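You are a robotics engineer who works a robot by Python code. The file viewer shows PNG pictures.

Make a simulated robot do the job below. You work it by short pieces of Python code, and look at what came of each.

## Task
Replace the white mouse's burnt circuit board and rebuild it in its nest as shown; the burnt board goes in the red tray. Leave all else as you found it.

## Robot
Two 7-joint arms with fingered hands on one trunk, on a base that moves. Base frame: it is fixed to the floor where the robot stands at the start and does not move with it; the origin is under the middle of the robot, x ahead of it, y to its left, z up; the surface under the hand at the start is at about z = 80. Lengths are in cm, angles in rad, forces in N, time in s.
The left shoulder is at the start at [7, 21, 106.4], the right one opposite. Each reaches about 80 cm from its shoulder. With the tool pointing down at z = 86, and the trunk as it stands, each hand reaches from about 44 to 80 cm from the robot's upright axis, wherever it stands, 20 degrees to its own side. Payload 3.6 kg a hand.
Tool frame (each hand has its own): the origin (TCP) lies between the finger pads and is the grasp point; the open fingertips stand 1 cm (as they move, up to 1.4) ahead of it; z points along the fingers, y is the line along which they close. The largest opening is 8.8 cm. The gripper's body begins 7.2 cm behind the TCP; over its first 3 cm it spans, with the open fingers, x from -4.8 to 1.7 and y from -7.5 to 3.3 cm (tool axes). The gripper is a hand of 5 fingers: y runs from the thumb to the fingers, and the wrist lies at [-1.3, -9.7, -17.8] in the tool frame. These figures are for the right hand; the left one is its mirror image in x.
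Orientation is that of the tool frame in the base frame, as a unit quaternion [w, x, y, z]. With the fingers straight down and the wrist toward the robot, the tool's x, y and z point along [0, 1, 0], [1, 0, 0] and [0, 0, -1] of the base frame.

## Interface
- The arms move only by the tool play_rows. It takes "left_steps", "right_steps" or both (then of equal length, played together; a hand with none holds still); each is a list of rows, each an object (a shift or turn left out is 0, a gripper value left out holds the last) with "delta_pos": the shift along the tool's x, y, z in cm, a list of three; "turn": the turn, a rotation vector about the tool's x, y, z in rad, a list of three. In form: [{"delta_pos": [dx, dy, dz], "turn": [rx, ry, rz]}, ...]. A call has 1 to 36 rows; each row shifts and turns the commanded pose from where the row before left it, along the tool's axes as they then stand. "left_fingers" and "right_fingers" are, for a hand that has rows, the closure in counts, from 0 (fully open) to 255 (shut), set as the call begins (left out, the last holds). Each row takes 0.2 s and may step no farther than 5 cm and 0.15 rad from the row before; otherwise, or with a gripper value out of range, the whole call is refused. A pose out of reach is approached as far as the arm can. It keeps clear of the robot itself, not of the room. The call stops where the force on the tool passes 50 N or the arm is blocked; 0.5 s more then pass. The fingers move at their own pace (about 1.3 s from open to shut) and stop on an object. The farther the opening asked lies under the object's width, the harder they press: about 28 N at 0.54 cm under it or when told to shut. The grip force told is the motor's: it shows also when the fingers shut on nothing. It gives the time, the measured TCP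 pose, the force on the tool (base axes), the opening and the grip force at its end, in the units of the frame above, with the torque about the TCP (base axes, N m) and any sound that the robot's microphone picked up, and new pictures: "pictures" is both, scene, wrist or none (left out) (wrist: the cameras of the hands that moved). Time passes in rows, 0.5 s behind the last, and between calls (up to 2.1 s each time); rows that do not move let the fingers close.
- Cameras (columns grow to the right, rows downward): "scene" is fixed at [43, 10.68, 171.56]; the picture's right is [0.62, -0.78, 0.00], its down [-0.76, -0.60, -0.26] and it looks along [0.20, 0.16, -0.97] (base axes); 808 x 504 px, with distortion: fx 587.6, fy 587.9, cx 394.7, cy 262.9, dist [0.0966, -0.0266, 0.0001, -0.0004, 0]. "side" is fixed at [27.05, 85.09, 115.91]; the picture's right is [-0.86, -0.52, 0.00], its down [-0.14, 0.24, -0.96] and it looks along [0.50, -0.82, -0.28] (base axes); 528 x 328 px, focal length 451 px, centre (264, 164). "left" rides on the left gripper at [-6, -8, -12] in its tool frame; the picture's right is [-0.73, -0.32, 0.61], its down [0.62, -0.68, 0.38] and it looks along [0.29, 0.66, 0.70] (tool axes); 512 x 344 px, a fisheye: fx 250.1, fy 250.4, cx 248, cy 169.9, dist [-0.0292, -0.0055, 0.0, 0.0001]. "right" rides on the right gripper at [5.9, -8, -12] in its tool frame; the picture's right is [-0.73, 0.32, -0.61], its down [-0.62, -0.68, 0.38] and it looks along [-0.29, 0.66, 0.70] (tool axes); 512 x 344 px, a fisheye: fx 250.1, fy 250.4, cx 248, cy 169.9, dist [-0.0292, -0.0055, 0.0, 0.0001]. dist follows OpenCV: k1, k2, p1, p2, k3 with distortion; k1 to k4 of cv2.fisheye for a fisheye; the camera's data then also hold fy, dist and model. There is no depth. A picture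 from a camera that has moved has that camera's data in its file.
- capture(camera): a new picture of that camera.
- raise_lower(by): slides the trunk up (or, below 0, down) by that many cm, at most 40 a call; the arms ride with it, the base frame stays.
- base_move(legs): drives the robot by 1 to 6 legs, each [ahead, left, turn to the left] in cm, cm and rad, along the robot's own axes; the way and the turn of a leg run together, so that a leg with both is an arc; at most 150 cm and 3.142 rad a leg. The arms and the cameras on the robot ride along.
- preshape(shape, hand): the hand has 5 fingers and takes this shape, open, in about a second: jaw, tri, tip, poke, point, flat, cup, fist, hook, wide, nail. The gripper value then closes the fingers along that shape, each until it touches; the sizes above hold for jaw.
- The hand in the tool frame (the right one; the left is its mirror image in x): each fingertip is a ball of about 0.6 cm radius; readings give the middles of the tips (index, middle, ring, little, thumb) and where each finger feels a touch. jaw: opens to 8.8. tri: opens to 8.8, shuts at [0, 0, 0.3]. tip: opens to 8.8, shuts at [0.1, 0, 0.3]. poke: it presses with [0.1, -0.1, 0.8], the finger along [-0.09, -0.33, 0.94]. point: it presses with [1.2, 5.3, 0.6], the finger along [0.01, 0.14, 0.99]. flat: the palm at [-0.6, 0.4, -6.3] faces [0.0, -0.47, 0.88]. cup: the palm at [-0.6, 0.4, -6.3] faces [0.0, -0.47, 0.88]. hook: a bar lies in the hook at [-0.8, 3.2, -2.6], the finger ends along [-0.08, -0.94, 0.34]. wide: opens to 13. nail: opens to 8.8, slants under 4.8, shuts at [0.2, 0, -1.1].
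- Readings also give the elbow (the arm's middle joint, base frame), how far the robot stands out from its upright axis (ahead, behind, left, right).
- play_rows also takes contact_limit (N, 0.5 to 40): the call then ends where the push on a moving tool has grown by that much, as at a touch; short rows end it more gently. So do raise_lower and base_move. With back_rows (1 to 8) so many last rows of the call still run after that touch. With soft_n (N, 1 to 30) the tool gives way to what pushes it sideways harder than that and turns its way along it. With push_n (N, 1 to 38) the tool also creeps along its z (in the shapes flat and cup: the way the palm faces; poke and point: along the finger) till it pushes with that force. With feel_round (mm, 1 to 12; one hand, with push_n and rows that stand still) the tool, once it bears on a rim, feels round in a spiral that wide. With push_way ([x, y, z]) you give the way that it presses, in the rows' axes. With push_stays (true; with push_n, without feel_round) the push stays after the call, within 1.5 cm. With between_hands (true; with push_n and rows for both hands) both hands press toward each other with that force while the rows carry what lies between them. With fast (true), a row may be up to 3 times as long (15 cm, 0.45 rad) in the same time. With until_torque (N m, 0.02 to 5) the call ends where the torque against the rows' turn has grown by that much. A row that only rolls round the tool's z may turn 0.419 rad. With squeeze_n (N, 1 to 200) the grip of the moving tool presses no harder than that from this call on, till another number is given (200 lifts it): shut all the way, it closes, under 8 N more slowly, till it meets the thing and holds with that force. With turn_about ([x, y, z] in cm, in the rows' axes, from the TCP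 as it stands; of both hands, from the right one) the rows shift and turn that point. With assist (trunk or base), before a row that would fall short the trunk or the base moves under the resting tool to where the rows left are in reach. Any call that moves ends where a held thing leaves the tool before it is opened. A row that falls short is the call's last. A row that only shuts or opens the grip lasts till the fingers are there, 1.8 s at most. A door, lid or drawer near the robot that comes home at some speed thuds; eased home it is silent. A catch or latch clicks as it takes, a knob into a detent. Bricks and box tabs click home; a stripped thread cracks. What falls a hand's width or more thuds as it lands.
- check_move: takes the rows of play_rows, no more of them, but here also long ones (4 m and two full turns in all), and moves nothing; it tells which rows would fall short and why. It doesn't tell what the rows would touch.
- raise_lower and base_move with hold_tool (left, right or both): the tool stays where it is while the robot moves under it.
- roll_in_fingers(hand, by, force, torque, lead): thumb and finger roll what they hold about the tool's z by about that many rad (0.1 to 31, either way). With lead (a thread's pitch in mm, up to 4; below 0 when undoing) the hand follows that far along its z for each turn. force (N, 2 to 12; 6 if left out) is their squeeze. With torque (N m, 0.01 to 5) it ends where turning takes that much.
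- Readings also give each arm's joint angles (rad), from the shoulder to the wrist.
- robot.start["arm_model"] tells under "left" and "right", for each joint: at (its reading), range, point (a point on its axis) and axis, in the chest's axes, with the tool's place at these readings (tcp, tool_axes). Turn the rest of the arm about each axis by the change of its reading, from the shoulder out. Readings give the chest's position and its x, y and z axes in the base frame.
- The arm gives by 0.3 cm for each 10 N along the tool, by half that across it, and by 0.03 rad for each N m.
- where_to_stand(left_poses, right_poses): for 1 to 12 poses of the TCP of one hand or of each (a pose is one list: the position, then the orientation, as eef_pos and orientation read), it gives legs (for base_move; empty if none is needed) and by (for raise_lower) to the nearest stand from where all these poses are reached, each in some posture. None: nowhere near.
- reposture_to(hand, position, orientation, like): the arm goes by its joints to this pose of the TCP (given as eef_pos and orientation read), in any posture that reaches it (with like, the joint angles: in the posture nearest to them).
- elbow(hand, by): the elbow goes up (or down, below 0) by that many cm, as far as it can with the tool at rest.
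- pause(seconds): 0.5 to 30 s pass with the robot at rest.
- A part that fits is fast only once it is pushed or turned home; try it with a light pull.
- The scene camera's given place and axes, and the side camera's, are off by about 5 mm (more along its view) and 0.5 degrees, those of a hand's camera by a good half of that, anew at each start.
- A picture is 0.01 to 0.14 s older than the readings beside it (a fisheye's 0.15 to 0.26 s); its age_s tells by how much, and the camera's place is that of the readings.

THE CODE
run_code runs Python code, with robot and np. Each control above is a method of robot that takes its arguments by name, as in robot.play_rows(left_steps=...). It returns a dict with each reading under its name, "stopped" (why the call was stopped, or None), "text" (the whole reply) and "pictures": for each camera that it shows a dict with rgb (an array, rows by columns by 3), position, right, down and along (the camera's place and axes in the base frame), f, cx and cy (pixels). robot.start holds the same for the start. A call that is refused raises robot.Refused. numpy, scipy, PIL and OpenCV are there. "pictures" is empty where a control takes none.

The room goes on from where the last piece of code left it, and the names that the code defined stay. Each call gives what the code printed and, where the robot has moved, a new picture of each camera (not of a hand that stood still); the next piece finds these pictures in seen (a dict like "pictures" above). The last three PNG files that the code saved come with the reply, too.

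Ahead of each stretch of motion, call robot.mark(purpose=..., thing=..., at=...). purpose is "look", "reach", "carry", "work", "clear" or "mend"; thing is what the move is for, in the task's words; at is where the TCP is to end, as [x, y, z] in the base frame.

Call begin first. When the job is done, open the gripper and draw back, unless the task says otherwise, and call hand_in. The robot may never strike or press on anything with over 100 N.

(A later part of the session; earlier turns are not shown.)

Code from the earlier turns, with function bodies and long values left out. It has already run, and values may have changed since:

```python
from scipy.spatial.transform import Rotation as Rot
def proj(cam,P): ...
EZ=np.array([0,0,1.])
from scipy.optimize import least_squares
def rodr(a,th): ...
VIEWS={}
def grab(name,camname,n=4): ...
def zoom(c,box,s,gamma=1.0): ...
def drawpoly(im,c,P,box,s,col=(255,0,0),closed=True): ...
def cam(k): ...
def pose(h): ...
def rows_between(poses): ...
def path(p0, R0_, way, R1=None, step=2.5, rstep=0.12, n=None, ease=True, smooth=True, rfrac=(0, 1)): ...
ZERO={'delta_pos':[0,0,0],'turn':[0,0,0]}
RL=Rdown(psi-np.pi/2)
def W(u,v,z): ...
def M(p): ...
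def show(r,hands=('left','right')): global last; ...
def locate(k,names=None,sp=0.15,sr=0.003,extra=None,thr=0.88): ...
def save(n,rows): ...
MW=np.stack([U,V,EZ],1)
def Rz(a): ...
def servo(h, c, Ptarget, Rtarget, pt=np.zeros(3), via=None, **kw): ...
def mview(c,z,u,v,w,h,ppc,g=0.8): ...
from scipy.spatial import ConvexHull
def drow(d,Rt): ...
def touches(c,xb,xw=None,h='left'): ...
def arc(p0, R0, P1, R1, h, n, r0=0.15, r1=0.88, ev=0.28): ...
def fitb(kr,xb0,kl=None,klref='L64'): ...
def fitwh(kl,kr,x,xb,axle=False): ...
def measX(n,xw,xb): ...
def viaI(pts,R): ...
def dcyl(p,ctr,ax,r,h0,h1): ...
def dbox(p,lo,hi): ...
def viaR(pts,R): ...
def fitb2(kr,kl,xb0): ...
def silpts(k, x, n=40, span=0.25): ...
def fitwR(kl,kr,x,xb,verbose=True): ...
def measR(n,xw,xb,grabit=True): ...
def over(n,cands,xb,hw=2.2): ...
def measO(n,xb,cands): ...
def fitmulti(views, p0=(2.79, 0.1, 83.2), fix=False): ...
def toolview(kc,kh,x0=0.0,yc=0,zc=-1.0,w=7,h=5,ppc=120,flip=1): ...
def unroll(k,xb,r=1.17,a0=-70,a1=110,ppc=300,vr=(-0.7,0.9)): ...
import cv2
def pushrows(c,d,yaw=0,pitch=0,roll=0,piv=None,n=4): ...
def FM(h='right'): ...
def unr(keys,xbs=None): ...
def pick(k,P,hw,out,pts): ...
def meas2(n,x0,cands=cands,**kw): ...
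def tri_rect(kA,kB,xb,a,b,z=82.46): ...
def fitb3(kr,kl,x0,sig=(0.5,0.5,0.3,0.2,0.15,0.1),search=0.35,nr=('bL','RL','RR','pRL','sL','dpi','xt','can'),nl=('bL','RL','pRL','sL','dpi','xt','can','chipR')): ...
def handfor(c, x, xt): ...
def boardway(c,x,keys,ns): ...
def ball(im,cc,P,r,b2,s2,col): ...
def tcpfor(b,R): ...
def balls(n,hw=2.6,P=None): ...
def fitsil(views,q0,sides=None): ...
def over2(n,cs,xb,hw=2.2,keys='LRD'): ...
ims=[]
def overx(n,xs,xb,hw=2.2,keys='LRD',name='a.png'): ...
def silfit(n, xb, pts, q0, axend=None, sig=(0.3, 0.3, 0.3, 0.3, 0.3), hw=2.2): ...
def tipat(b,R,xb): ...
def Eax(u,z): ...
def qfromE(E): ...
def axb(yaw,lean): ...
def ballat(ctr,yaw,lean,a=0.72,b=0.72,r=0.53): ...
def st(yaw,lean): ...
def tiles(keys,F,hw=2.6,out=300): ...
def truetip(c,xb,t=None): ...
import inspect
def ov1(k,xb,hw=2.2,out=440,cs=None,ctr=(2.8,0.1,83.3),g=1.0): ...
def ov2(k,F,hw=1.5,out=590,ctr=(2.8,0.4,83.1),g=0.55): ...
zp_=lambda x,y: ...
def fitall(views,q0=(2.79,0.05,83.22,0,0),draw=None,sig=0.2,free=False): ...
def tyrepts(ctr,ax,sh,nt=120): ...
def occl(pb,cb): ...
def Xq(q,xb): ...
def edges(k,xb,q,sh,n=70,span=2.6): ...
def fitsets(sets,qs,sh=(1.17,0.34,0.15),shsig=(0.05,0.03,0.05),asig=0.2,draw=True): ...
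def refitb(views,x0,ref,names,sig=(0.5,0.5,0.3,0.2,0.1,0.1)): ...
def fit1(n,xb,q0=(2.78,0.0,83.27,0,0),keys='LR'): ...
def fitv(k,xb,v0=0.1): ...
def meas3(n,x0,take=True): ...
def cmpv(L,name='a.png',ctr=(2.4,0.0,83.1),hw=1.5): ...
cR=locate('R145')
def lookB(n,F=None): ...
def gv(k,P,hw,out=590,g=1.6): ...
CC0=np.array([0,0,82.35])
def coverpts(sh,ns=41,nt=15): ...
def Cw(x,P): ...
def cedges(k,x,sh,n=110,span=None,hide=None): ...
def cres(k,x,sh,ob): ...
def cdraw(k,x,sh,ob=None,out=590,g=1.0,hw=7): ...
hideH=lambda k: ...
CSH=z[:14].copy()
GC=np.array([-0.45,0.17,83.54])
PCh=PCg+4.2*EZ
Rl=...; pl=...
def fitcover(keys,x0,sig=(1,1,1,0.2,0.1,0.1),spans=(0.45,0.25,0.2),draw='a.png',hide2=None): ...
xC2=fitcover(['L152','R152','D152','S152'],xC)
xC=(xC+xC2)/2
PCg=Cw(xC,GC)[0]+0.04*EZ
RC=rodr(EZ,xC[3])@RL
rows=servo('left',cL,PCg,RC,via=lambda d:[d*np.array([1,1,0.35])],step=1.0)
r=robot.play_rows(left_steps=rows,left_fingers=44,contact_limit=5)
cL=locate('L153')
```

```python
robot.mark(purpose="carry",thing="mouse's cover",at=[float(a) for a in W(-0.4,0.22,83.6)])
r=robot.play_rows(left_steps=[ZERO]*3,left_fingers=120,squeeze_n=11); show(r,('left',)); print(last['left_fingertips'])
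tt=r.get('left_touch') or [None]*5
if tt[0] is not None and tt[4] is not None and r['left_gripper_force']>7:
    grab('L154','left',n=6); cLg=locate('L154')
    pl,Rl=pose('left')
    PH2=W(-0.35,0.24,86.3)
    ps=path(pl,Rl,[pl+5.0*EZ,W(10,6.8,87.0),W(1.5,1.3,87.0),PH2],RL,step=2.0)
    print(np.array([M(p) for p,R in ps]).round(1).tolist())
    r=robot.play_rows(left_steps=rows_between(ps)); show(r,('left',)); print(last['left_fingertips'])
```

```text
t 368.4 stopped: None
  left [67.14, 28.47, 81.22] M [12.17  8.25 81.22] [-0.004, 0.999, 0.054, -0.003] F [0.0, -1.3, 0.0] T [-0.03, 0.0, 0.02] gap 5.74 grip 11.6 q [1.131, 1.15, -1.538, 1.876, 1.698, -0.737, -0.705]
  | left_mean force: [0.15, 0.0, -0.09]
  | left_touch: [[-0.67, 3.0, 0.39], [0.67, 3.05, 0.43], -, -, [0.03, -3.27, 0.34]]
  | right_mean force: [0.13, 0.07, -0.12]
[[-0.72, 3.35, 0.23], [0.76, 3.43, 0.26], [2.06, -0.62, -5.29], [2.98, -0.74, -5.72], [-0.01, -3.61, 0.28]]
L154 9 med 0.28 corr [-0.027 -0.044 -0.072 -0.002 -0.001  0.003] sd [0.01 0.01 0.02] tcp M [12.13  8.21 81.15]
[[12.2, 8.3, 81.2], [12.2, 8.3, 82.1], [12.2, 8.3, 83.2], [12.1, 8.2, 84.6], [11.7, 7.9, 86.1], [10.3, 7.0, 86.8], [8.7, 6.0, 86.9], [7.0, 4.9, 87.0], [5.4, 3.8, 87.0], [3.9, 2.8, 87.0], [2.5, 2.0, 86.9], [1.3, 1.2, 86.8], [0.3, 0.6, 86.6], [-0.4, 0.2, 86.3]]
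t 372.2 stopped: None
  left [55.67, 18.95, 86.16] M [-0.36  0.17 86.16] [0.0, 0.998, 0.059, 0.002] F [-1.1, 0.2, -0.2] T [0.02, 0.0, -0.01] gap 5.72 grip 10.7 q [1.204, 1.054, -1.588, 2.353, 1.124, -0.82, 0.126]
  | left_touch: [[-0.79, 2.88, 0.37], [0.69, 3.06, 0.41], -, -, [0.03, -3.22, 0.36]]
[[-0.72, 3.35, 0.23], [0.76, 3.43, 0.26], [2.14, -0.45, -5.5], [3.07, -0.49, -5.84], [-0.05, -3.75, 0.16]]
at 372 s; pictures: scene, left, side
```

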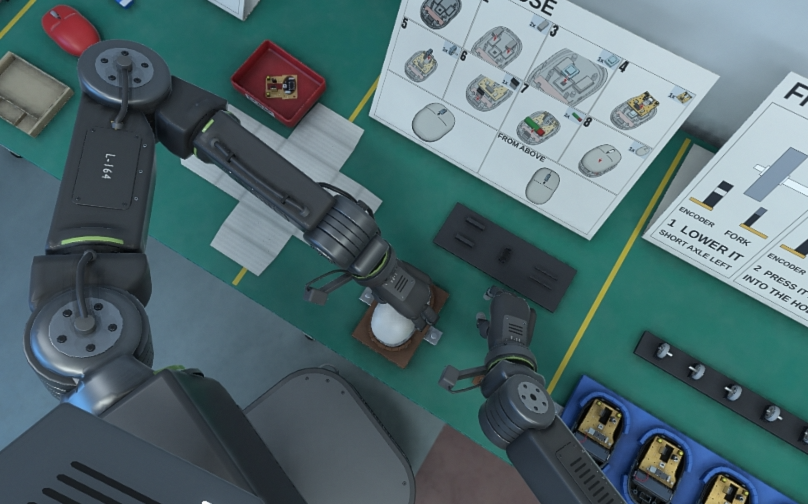

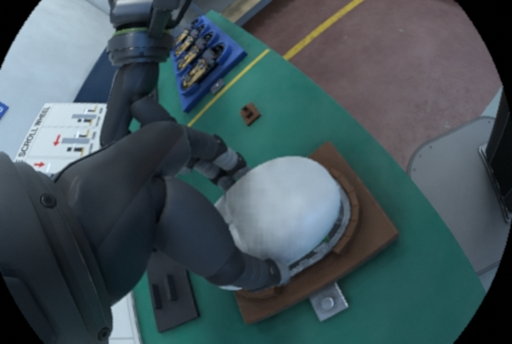

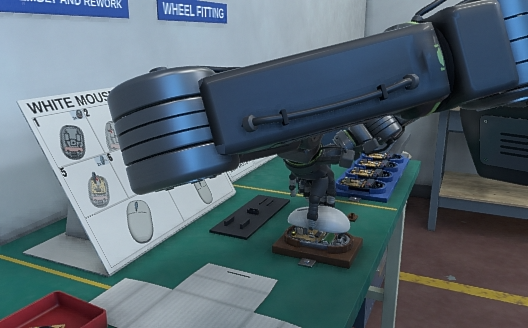

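```python
grab('L155','left',n=8); grab('R155','right',n=8); grab('D155','side',n=6); grab('S155','scene',n=6); cL=locate('L155'); locate('R155')
xC3=fitcover(['L155','R155','D155','S155'],(0,0,2.7,0,0,-0.02))
def rimpts(x,n=120,grow=0,z=82.35):
    uc,vc,L,Wd,a1,pf,prr=CSH[:7]; t=np.linspace(0,2*np.pi,n,endpoint=False); p=np.where(np.cos(t)>0,pf,prr)
    s=np.sign(np.cos(t))*np.abs(np.cos(t))**(2/p); w=np.sign(np.sin(t))*np.abs(np.sin(t))**(2/p)*(1+a1*s)
    return Cw(np.r_[x[0],x[1],0,x[2],0,0],np.stack([uc+(L+grow)*s,vc+(Wd+grow)*w,np.full(n,z)],1))
def rimview(k,x,z=82.35,ppc=70):
    im=mview(cam(k),z,-0.3,0.1,8.4,12.6,ppc,0.9); P=np.array([M(p) for p in rimpts(x)])
    for u,v,_ in P: cv2.circle(im,(int((0.1-v+4.2)*ppc),int((-0.3-u+6.3)*ppc)),1,(255,0,0),-1)
    return im
save('b.png',[[rimview(k,(0,0,0)) for k in ('S146','R153','L152')]])
save('c.png',[[rimview(k,(0,0,0)) for k in ('S0','S15','L15')]])
```

```text
L155 3 med 0.16 corr [-0.048 -0.03   0.01  -0.    -0.     0.001] sd [0.03 0.02 0.08] tcp M [-0.41  0.15 86.17]
R155 16 med 0.06 corr [-0.042 -0.029 -0.087  0.     0.001 -0.001] sd [0.02 0.02 0.06] tcp M [  6.42 -10.1   85.77]
cover [-0.085  0.063  2.675 -0.032  0.051 -0.064] sd [0.014 0.02  0.011 0.009 0.019 0.008] {'L155': 35, 'R155': 9, 'D155': 55, 'S155': 64} med 0.23
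at 372 s; pictures: a.png, b.png, c.png
```

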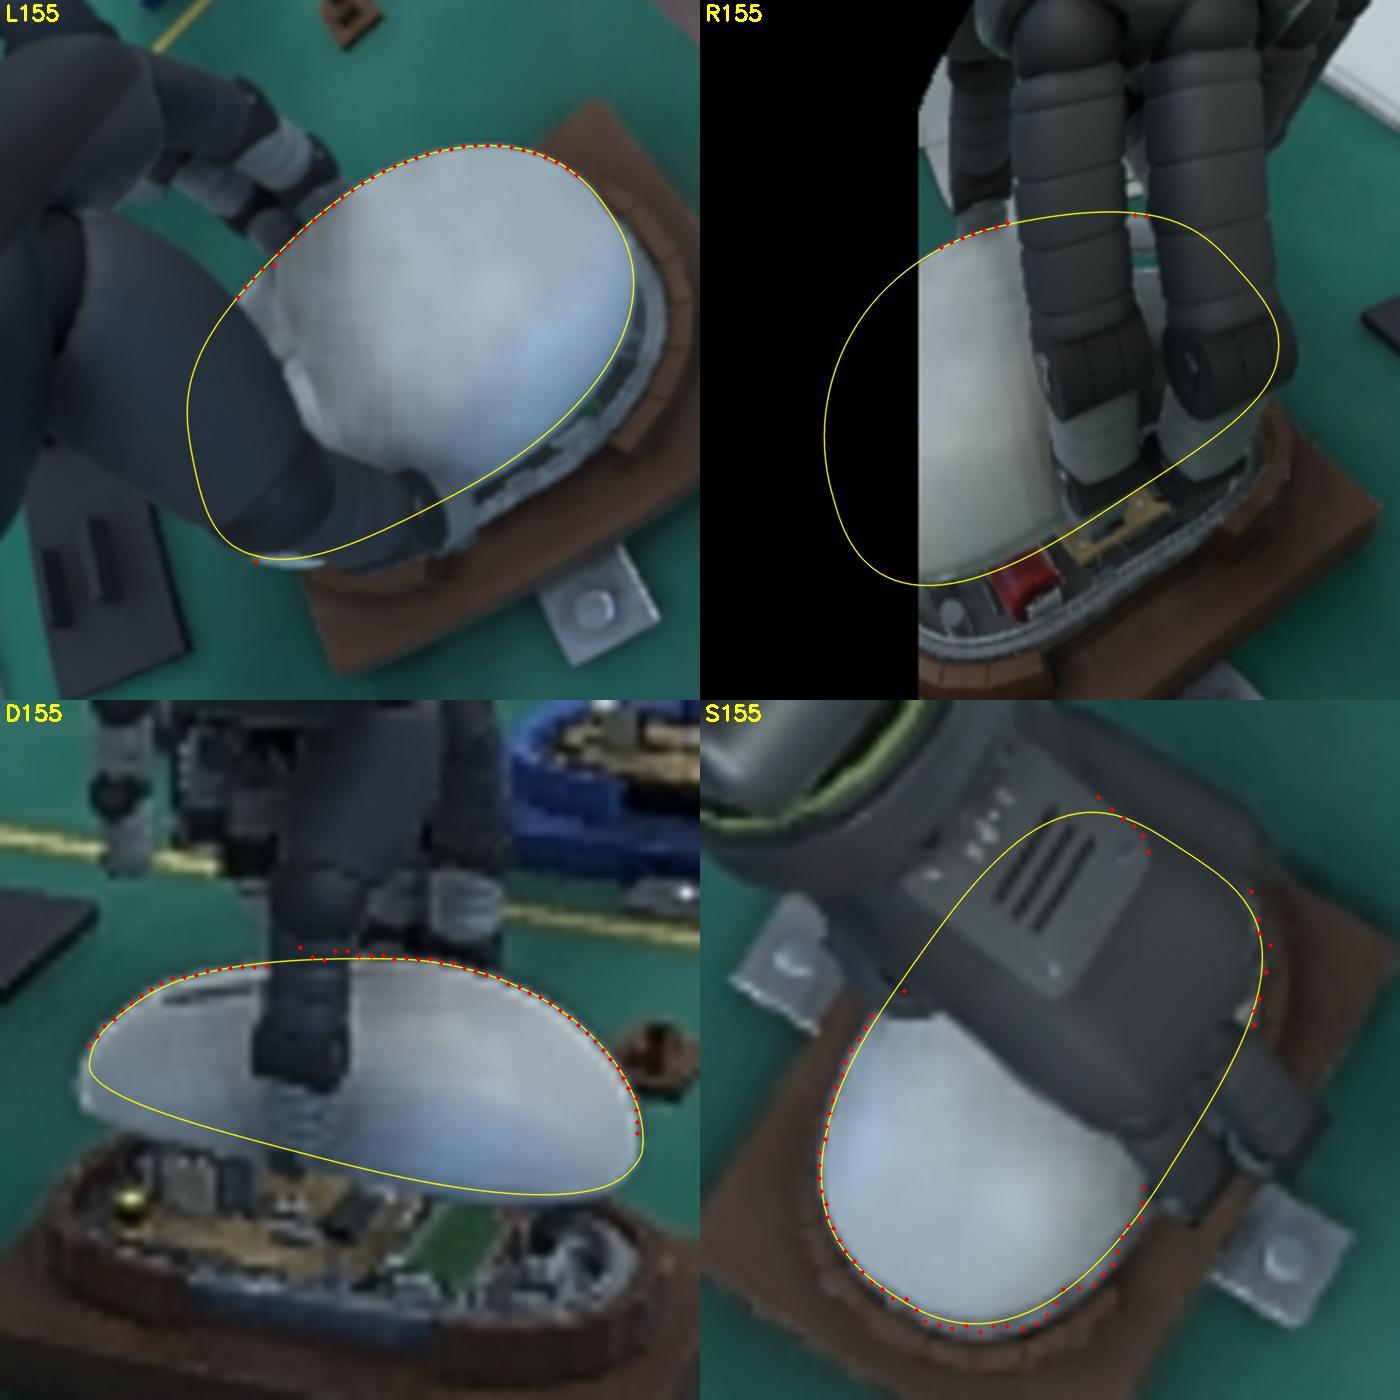

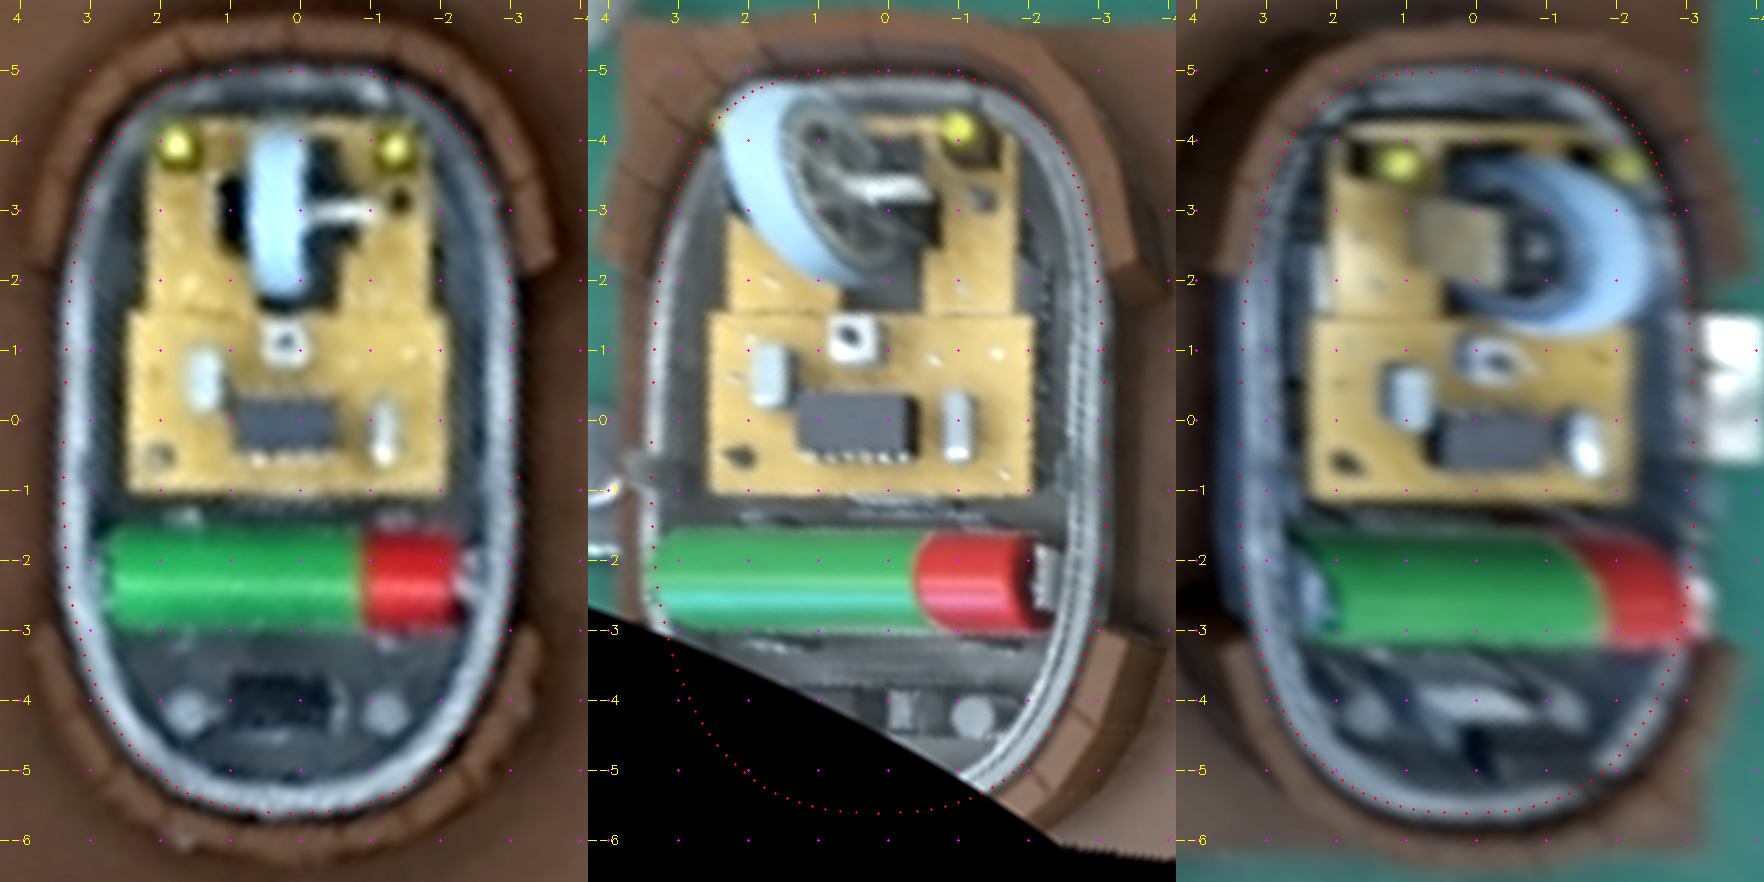

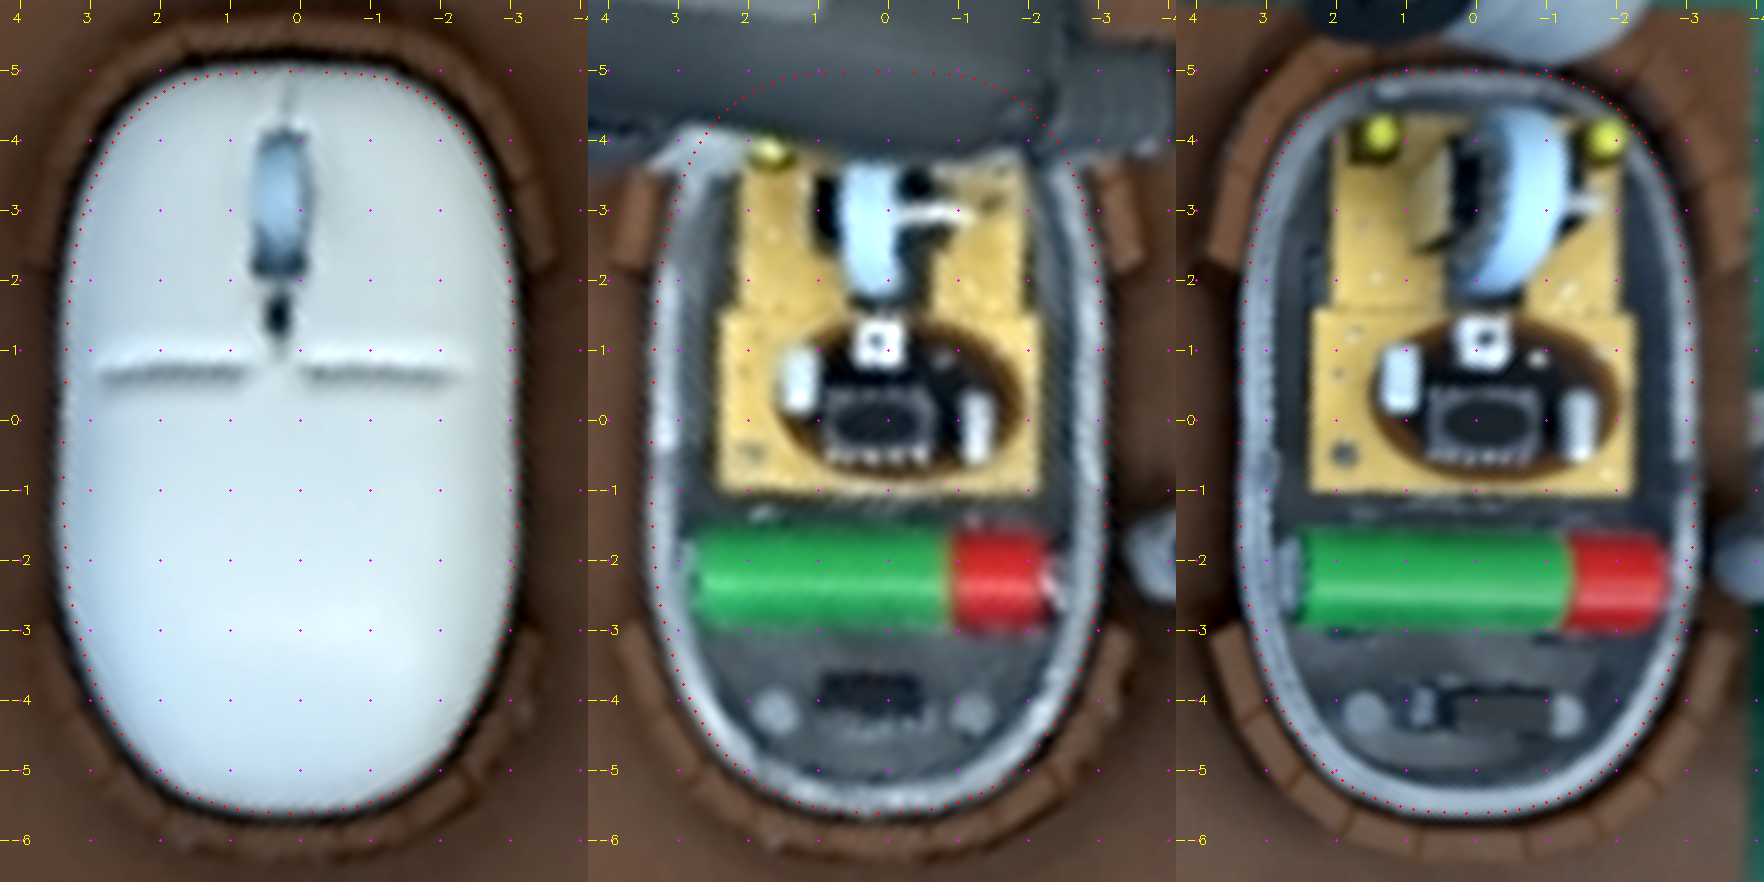

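```python
def Rc(x): return MW@(Rot.from_rotvec([0,0,x[3]])*Rot.from_rotvec([x[4],x[5],0])).as_matrix()
def xfrom(p,R):
    Rm=MW.T@R; yaw=np.arctan2(Rm[1,0],Rm[0,0]); rv=Rot.from_matrix(rodr(EZ,-yaw)@Rm).as_rotvec(); return np.r_[M(p)-CC0,yaw,rv[0],rv[1]]
def carry(x,c0,c1):
    Q=c1['Rt']@c0['Rt'].T; return xfrom(c1['tcp']+Q@(Cw(x,CC0)[0]-c0['tcp']),Q@Rc(x))
def handmask(k,c,margin=0.25):
    cc=cam(k); m=np.zeros(cc['rgb'].shape[:2],np.uint8); ft=np.array(last['left_fingertips'])
    cp=[([1.3,-9.7,-17.8],[1.3,-6,-13],3.6),([-0.6,-4.5,-11],[-0.8,2.6,-6.5],1.6),([3.2,-4.5,-11],[3.4,2.2,-7.0],1.6),([1.3,-4.5,-11],[1.3,2.6,-6.6],1.8),([2,2,-6],[2.2,0,-5],1.0),([3.4,2,-6],[3.2,0,-5.5],1.0),
        ([-0.7,2.8,-6.5],[-0.75,5.0,-2.6],0.85),([-0.75,5.0,-2.6],ft[0],0.8),([0.9,2.8,-6.5],[0.9,5.1,-2.6],0.85),([0.9,5.1,-2.6],ft[1],0.8),([-0.3,-3.5,-8.5],[-0.1,-4.7,-4.3],1.5),([-0.1,-4.7,-4.3],ft[4],0.9)]
    for a,b,r_ in cp:
        for t in np.linspace(0,1,14):
            P=c['tcp']+c['Rt']@(np.array(a)+(np.array(b)-a)*t); d=P-cc['position']; D=np.linalg.norm(d)
            if d@cc['along']<1 or D<r_+2: continue
            if k[0] in 'LD' and (np.array(a)+(np.array(b)-a)*t)[1]>2.4: continue   # fingers behind the cover
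            uv=proj(cc,P)[0]; rp=np.linalg.norm(proj(cc,P+(r_+margin)*cc['right'])[0]-uv); cv2.circle(m,(int(uv[0]),int(uv[1])),int(rp),1,-1)
    return m
_src=inspect.getsource(cedges).replace("gr=-np.gradient(f)[i-m:i+m+1]; gr=np.clip(gr-0.4*gr.max(),0,None); j=(gr*np.arange(i-m,i+m+1)).sum()/gr.sum()",
 "gr=-np.gradient(f); j=i-m+int(gr[i-m:i+m+1].argmax()); a_=max(0,j-m//2); b_=min(81,j+m//2+1); g_=np.clip(gr[a_:b_]-0.5*gr[j],0,None); j=(g_*np.arange(a_,b_)).sum()/g_.sum()").replace("ci.max()<55","ci.max()<85")
exec(_src)
def covfit(n,xpred,c,keys='LRDS',sig=(0.15,0.15,0.15,0.02,0.03,0.06)):
    ks=[a+str(n) for a in keys]; mk={k:handmask(k,c) for k in ks}
    return fitcover(ks,xpred,sig=sig,spans=(0.25,0.15,0.12),hide2=lambda k,p:mk[k][int(p[1]),int(p[0])]>0)
xpred=carry(xC,cLg,cL); print('pred',xpred.round(3))
xC3=covfit(155,xpred,cL)
save('b.png',[[zoom(VIEWS[k],(200,140,360,310),3.7) for k in ('L153','L154','L155')]])
```

```text
pred [-0.04  -0.082  2.663 -0.002 -0.016 -0.028]
cover [-0.077  0.152  2.707  0.002  0.006 -0.073] sd [0.014 0.024 0.015 0.011 0.02  0.008] {'L155': 34, 'R155': 1, 'D155': 43, 'S155': 45} med 0.21
at 372 s; pictures: a.png, b.png
```

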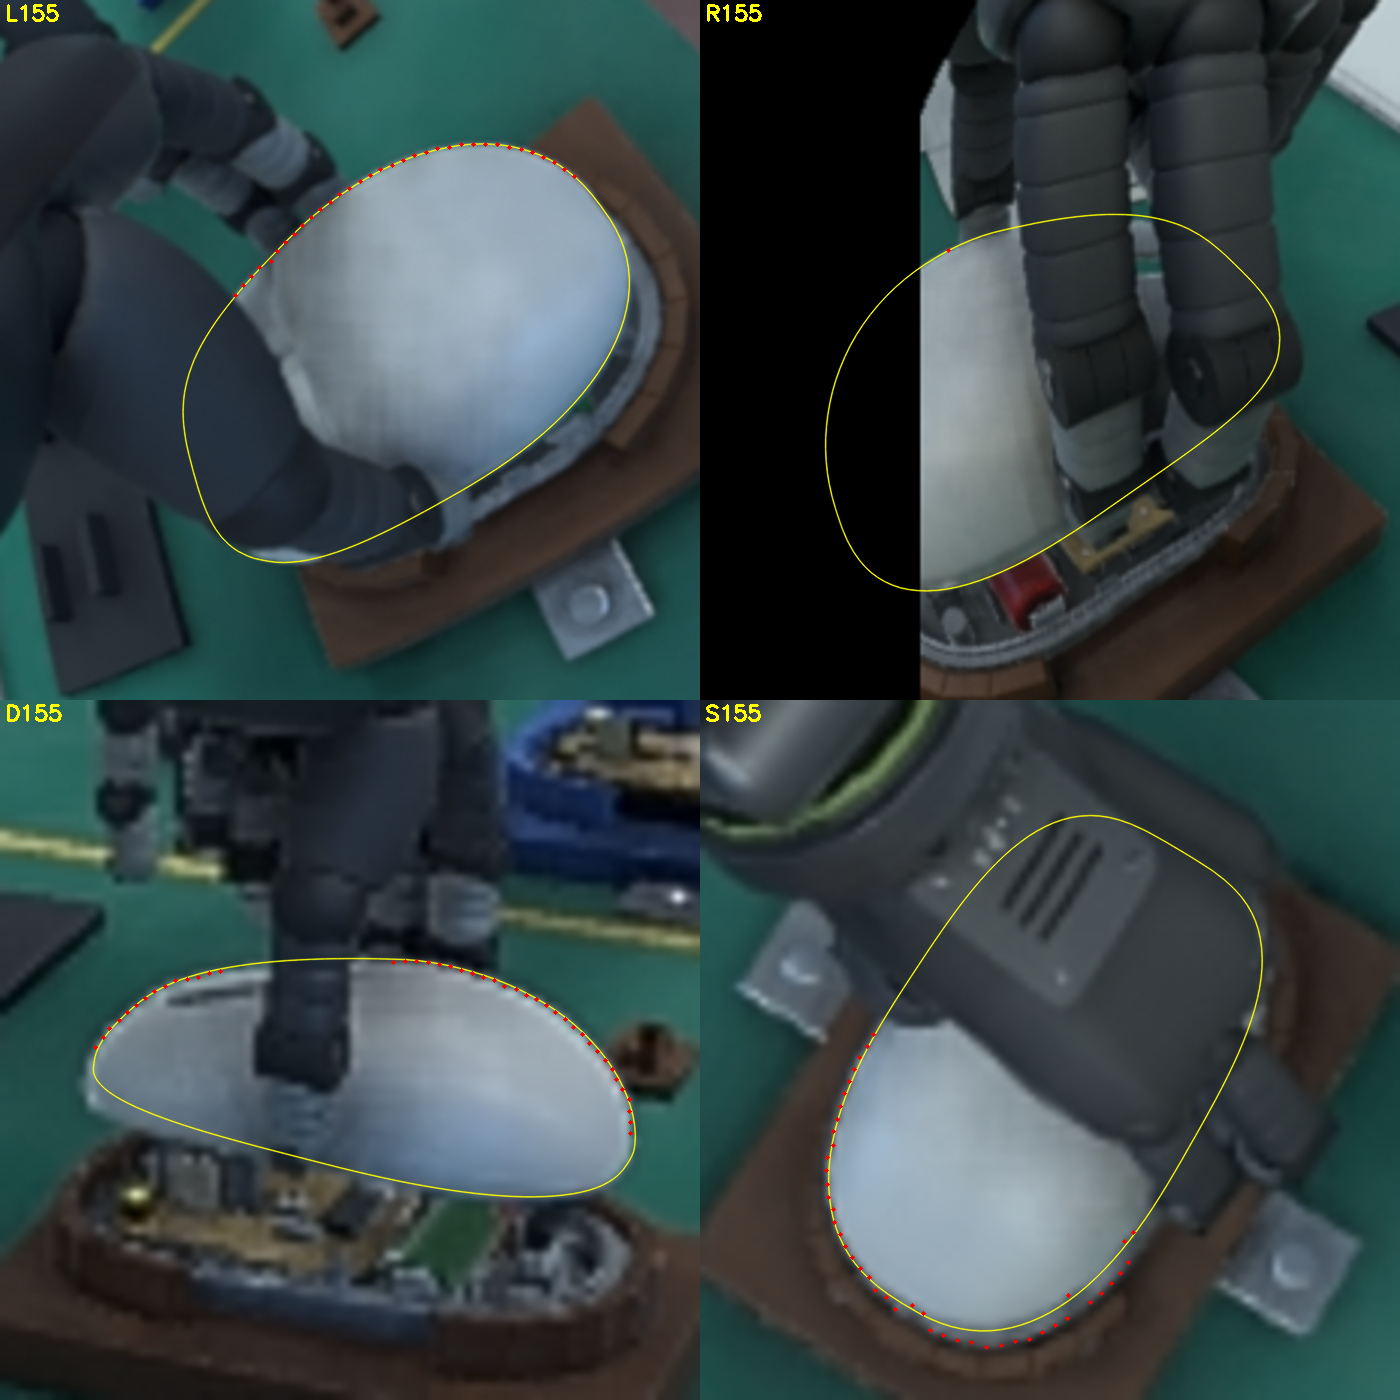

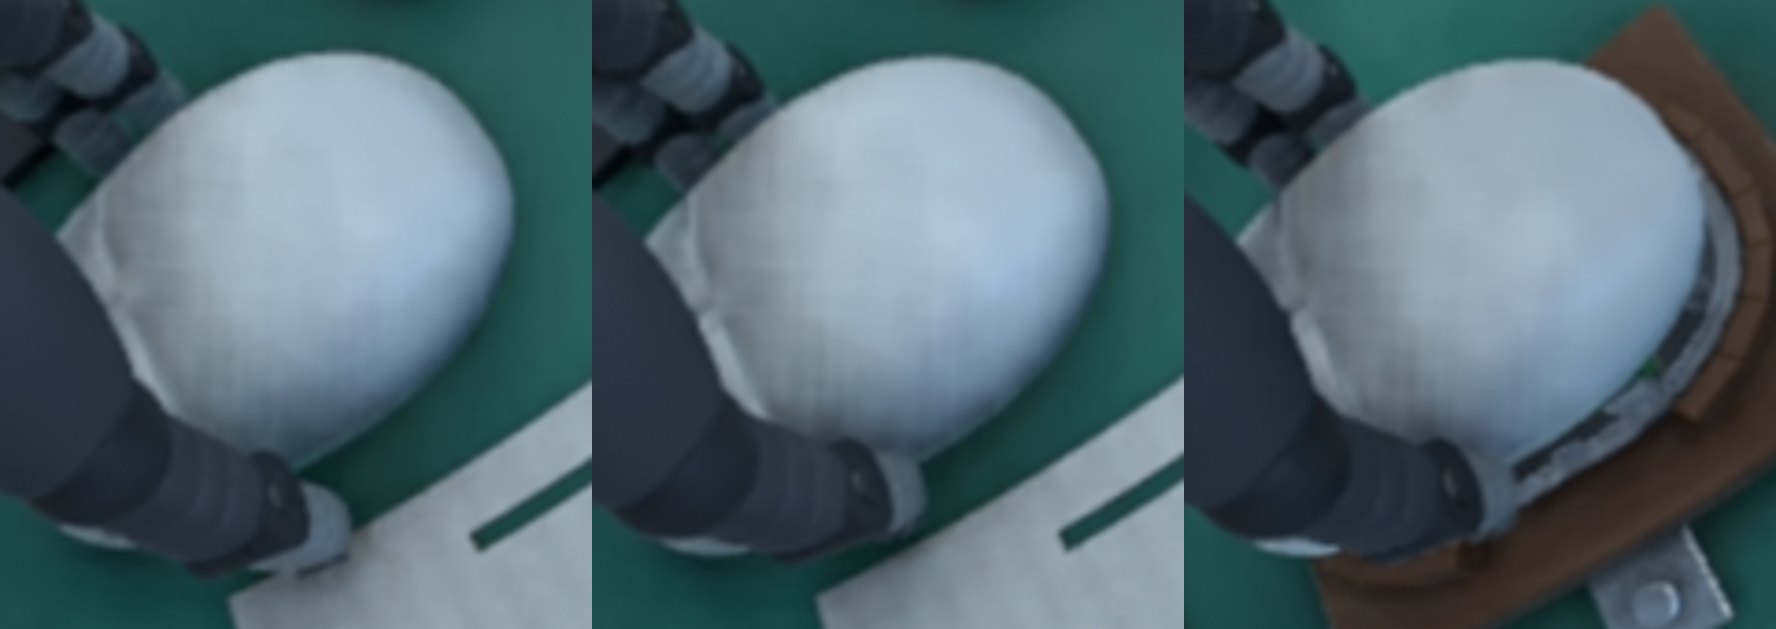

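```python
import inspect
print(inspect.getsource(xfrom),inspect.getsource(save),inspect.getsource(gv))
T_=[cdraw(k,xC3,CSH,None,out=700) for k in ('L155','R155','D155','S155')]
save('a.png',[T_[:2],T_[2:]])
```

```text
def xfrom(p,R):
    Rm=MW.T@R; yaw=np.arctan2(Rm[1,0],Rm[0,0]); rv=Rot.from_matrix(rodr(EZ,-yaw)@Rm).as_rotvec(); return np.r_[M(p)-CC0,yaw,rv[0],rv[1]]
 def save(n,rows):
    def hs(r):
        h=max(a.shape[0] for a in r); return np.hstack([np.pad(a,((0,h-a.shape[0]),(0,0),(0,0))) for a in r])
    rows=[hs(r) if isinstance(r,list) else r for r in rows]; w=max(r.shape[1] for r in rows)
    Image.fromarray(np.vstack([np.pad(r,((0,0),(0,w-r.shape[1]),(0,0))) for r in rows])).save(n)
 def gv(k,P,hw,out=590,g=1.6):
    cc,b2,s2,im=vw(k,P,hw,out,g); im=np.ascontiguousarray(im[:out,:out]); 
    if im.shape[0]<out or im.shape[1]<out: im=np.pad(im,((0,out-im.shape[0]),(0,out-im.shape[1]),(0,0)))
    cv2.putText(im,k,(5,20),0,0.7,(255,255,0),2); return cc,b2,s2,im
at 372 s; pictures: a.png
```

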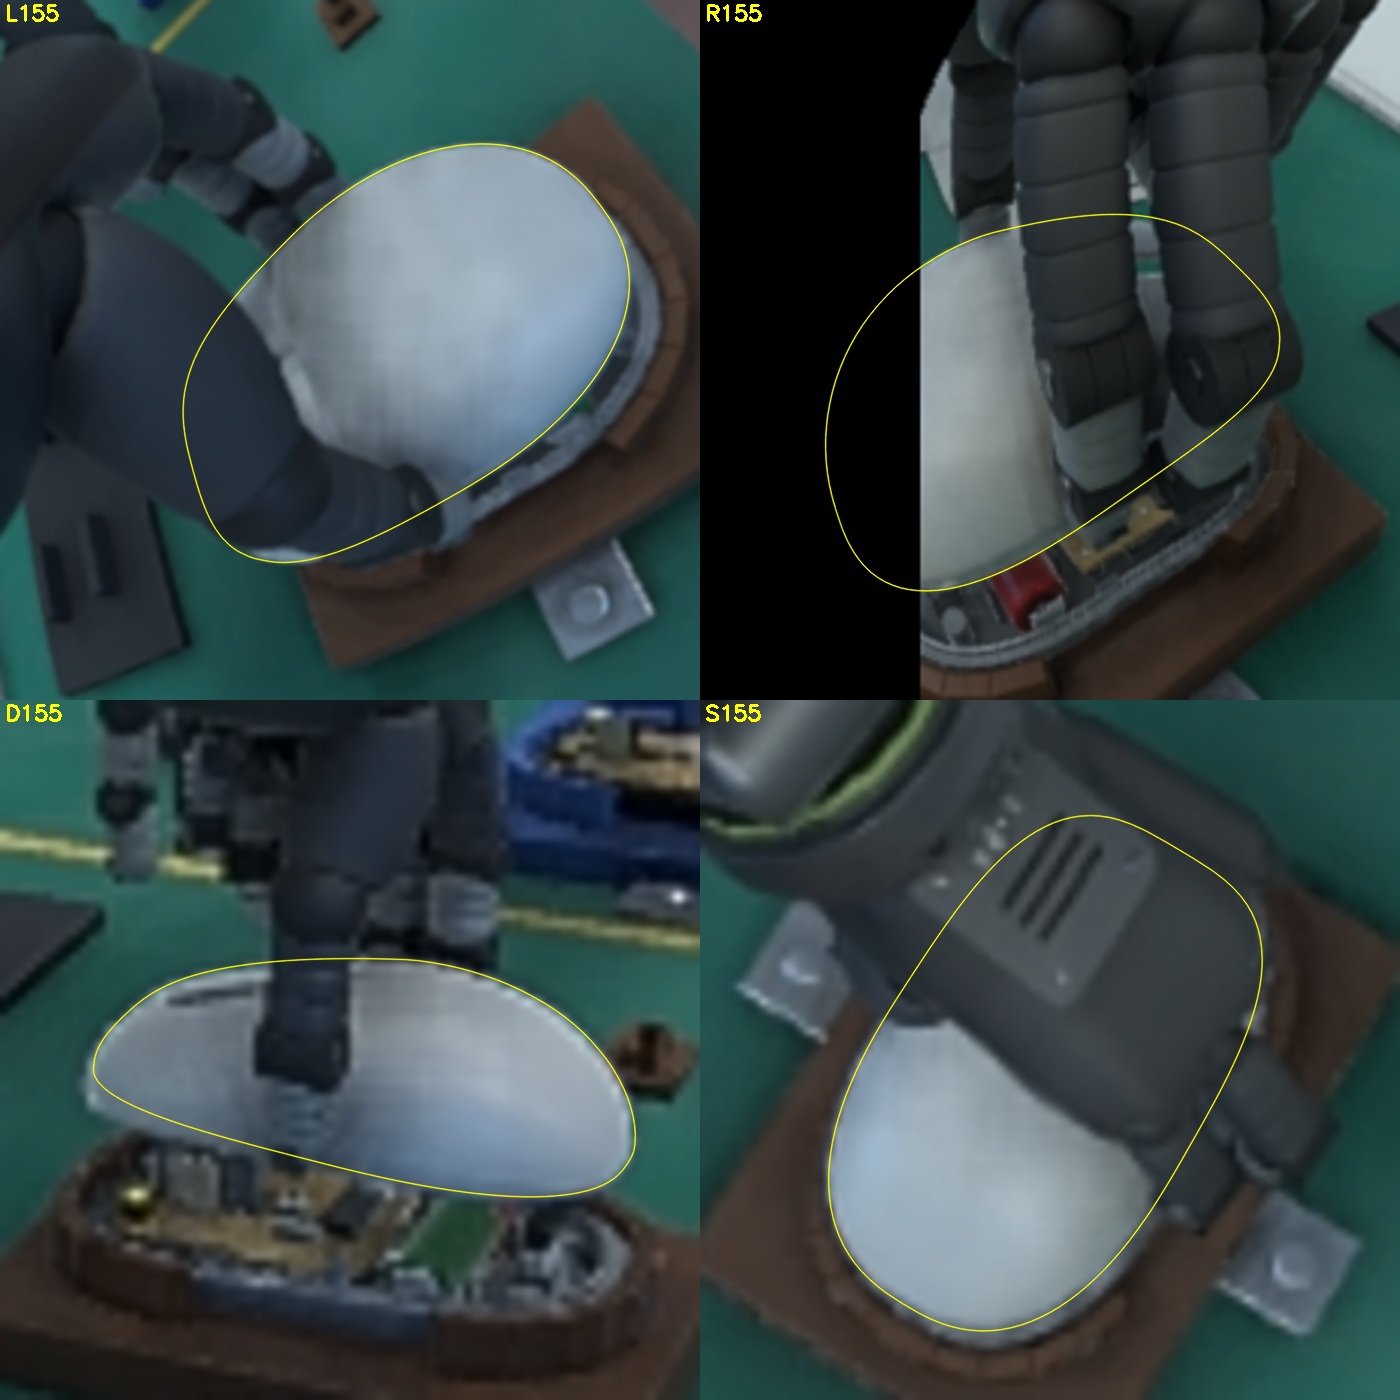

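```python
print(CSH.round(3)); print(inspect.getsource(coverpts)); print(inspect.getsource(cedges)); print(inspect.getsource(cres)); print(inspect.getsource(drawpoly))
def rimpts(z):
    P=coverpts(CSH,121,25); zz=P[:,2].min(); Q=P[np.abs(P[:,2]-zz)<1e-6].copy(); Q[:,2]=z; return Q
ims=[]
for k,x in (('D155',xC3),('D155',np.array([-0.06,0.1,2.68,0,0,-0.03])),('D0',np.zeros(6))):
    cc,b2,s2,im=gv(k,Cw(x,[0,0,83.3])[0],7,1100,1.0)
    P=Cw(x,coverpts(CSH,61,25)); drawpoly(im,cc,P[ConvexHull(proj(cc,P)).vertices],b2,s2,(255,255,0))
    Q=Cw(x,rimpts(82.35)); 
    for uv in proj(cc,Q): cv2.circle(im,(int((uv[0]+.5-b2[0])*s2),int((uv[1]+.5-b2[1])*s2)),1,(255,0,0),-1)
    ims.append(im[330:860])
save('a.png',ims)
```

```text
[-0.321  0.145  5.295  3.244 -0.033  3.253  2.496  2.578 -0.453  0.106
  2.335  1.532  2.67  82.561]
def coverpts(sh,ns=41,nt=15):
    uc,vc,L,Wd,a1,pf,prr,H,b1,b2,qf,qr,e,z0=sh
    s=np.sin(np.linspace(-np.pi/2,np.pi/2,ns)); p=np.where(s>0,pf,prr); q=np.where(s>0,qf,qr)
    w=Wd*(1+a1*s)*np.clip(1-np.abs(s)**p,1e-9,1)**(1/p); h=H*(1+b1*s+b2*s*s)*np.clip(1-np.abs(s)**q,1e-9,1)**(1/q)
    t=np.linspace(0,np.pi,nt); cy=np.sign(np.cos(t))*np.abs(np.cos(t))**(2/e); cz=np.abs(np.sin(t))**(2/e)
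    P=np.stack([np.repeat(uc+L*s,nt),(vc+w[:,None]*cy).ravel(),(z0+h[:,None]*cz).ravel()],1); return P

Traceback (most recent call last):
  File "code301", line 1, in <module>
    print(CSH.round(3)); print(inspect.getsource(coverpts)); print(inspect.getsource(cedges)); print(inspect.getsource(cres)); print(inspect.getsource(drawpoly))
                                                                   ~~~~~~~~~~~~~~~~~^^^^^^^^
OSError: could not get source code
at 372 s; pictures: none, as the robot has not moved
```

```python
def rimpts(z):
    P=coverpts(CSH,121,25); zz=P[:,2].min(); Q=P[np.abs(P[:,2]-zz)<1e-6].copy(); Q[:,2]=z; return Q
ims=[]
for k,x in (('D155',xC3),('D155',np.array([-0.06,0.1,2.68,0,0,-0.03])),('D0',np.zeros(6))):
    cc,b2,s2,im=gv(k,Cw(x,[0,0,83.3])[0],7,1100,1.0)
    P=Cw(x,coverpts(CSH,61,25)); drawpoly(im,cc,P[ConvexHull(proj(cc,P)).vertices],b2,s2,(255,255,0))
    Q=Cw(x,rimpts(82.35)); 
    for uv in proj(cc,Q): cv2.circle(im,(int((uv[0]+.5-b2[0])*s2),int((uv[1]+.5-b2[1])*s2)),1,(255,0,0),-1)
    ims.append(im[330:860])
save('a.png',ims)
```

```text
at 372 s; pictures: a.png
```

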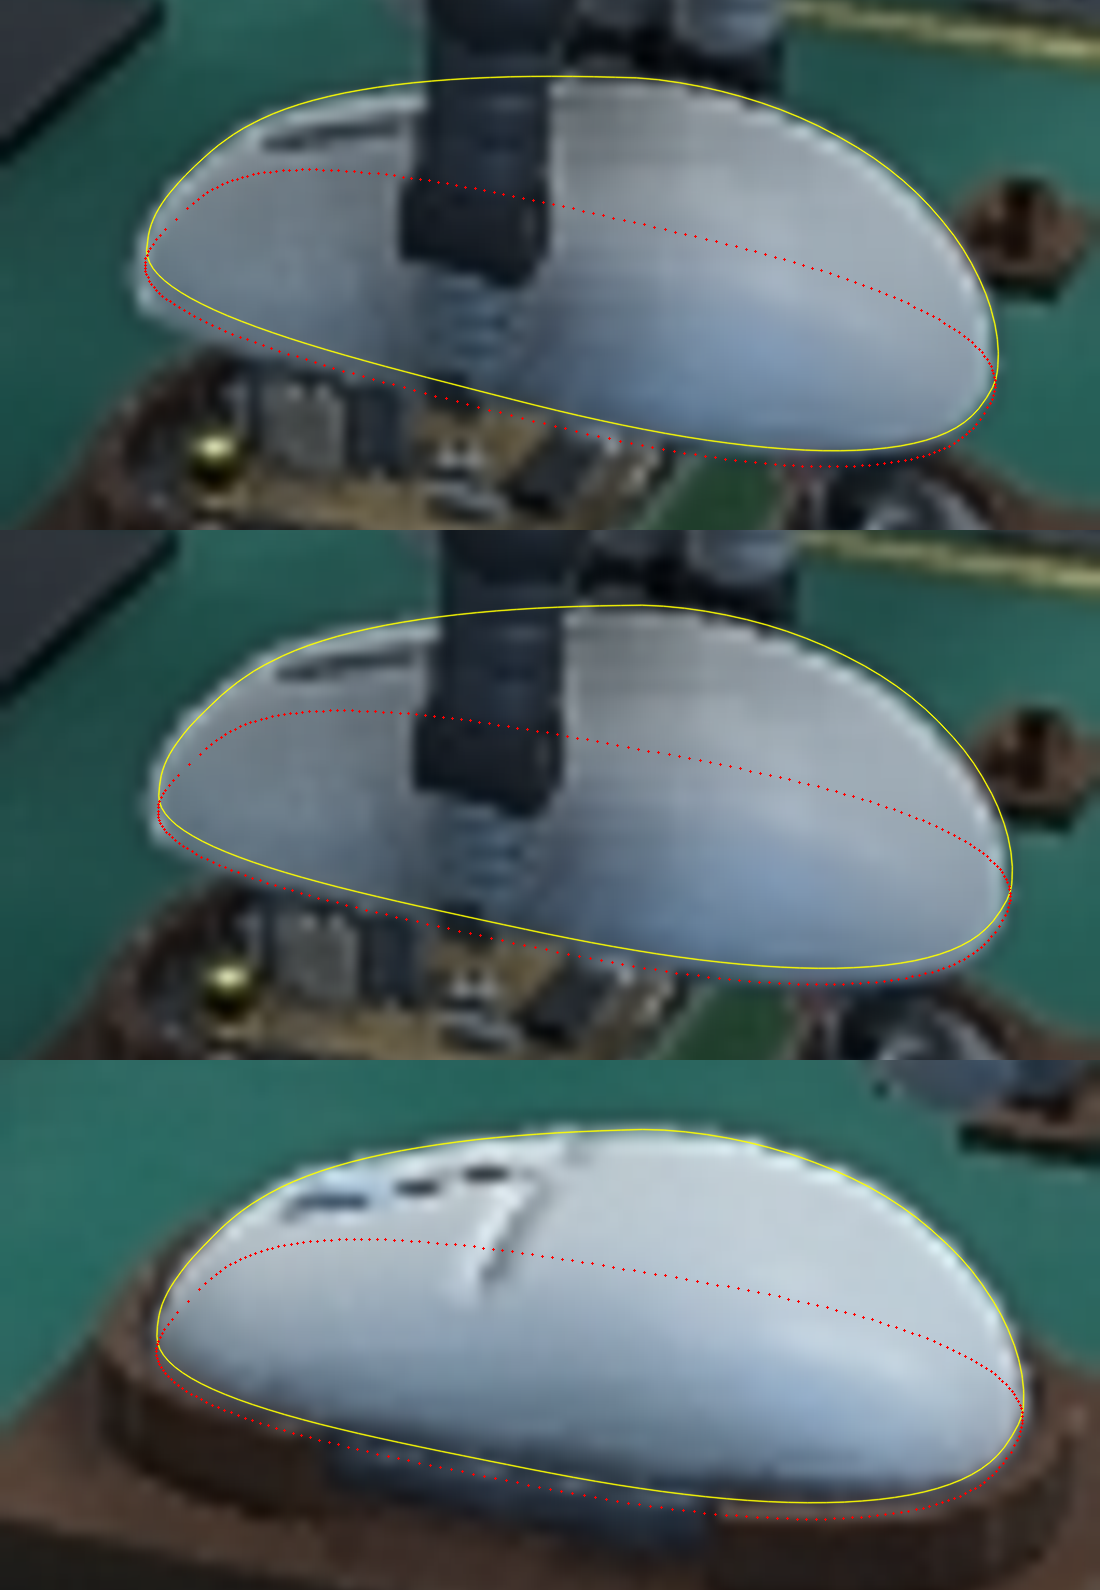

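```python
print(CC0)
def handfor(xnow,c,xt):
    Q=Rc(xt)@Rc(xnow).T
    return Cw(xt,CC0)[0]+Q@(c['tcp']-Cw(xnow,CC0)[0]), Q@c['Rt']
xb=np.array([-0.04,0.11,2.67,0.0,0.005,-0.05]); cb=dict(tcp=cL['tcp'].copy(),Rt=cL['Rt'].copy())
XT=np.array([-0.01,0.05,0,0.003,0,0])
xt=XT.copy(); xt[2]=1.1
P,R=handfor(xb,cb,xt); print(M(P))
rows=servo('left',cL,P,R,step=0.4); print(len(rows))
print(robot.check_move(left_steps=rows)['text'][:300])
robot.mark(purpose='carry',thing="white mouse's cover",at=[float(a) for a in P])
r=robot.play_rows(left_steps=rows+[ZERO]*2,contact_limit=3); show(r)
def look(n,keys='LRDS'):
    global cL,cR
    for a,nm in (('L','left'),('R','right'),('D','side'),('S','scene')):
        if a in keys: grab(a+str(n),nm,6)
    if 'L' in keys: cL=locate('L%d'%n)
    if 'R' in keys:
        try: cR=locate('R%d'%n)
        except Exception as e: print('R',e)
look(156)
xp=carry(xb,cb,cL); print('pred',xp.round(3))
x156=covfit(156,xp,cL)
```

```text
[ 0.    0.   82.35]
[-0.32502633  0.09545962 84.61670445]
6
every row is in reach
left fingertips at the last pose, as now bent (base frame): [[55.4, 15.6, 84.4], [56.8, 15.7, 84.4], [57.9, 19.8, 90.1], [58.9, 19.9, 90.4], [55.2, 22.6, 84.4]]
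t 373.9 stopped: None
  left [55.63, 19.02, 84.94] M [-0.39  0.25 84.94] [0.007, 0.998, 0.063, -0.023] F [-0.1, -0.7, -0.2] T [0.0, 0.0, -0.05] gap 5.72 grip 10.7 q [1.173, 1.051, -1.6, 2.307, 1.162, -0.771, 0.082]
  right [63.73, 9.66, 85.72] M [  6.53 -10.01  85.72] [-0.024, 0.552, 0.812, 0.19] F [0.1, 0.4, -0.2] T [-0.04, -0.02, 0.02] gap 1.91 grip 0.1 q [1.269, 0.684, -1.772, 2.094, -2.855, 0.717, -1.682]
  | left_mean force: [-0.13, 0.01, 0.13]
  | left_touch: [[-0.78, 2.96, 0.42], [0.71, 2.97, 0.46], -, -, [-0.09, -3.3, 0.26]]
  | right_mean force: [0.02, -0.08, 0.66]
L156 3 med 0.18 corr [ 0.001  0.008 -0.076 -0.    -0.    -0.001] sd [0.03 0.02 0.07] tcp M [-0.39  0.26 84.86]
R156 16 med 0.06 corr [-0.042 -0.031 -0.076  0.     0.001 -0.001] sd [0.02 0.02 0.06] tcp M [  6.42 -10.1   85.77]
pred [-0.077  0.206  1.347  0.007 -0.006  0.001]
cover [-0.136  0.134  1.256  0.002 -0.004 -0.011] sd [0.01  0.023 0.012 0.011 0.017 0.007] {'L156': 34, 'R156': 5, 'D156': 44, 'S156': 45} med 0.16
at 374 s; pictures: scene, left, side, a.png
```

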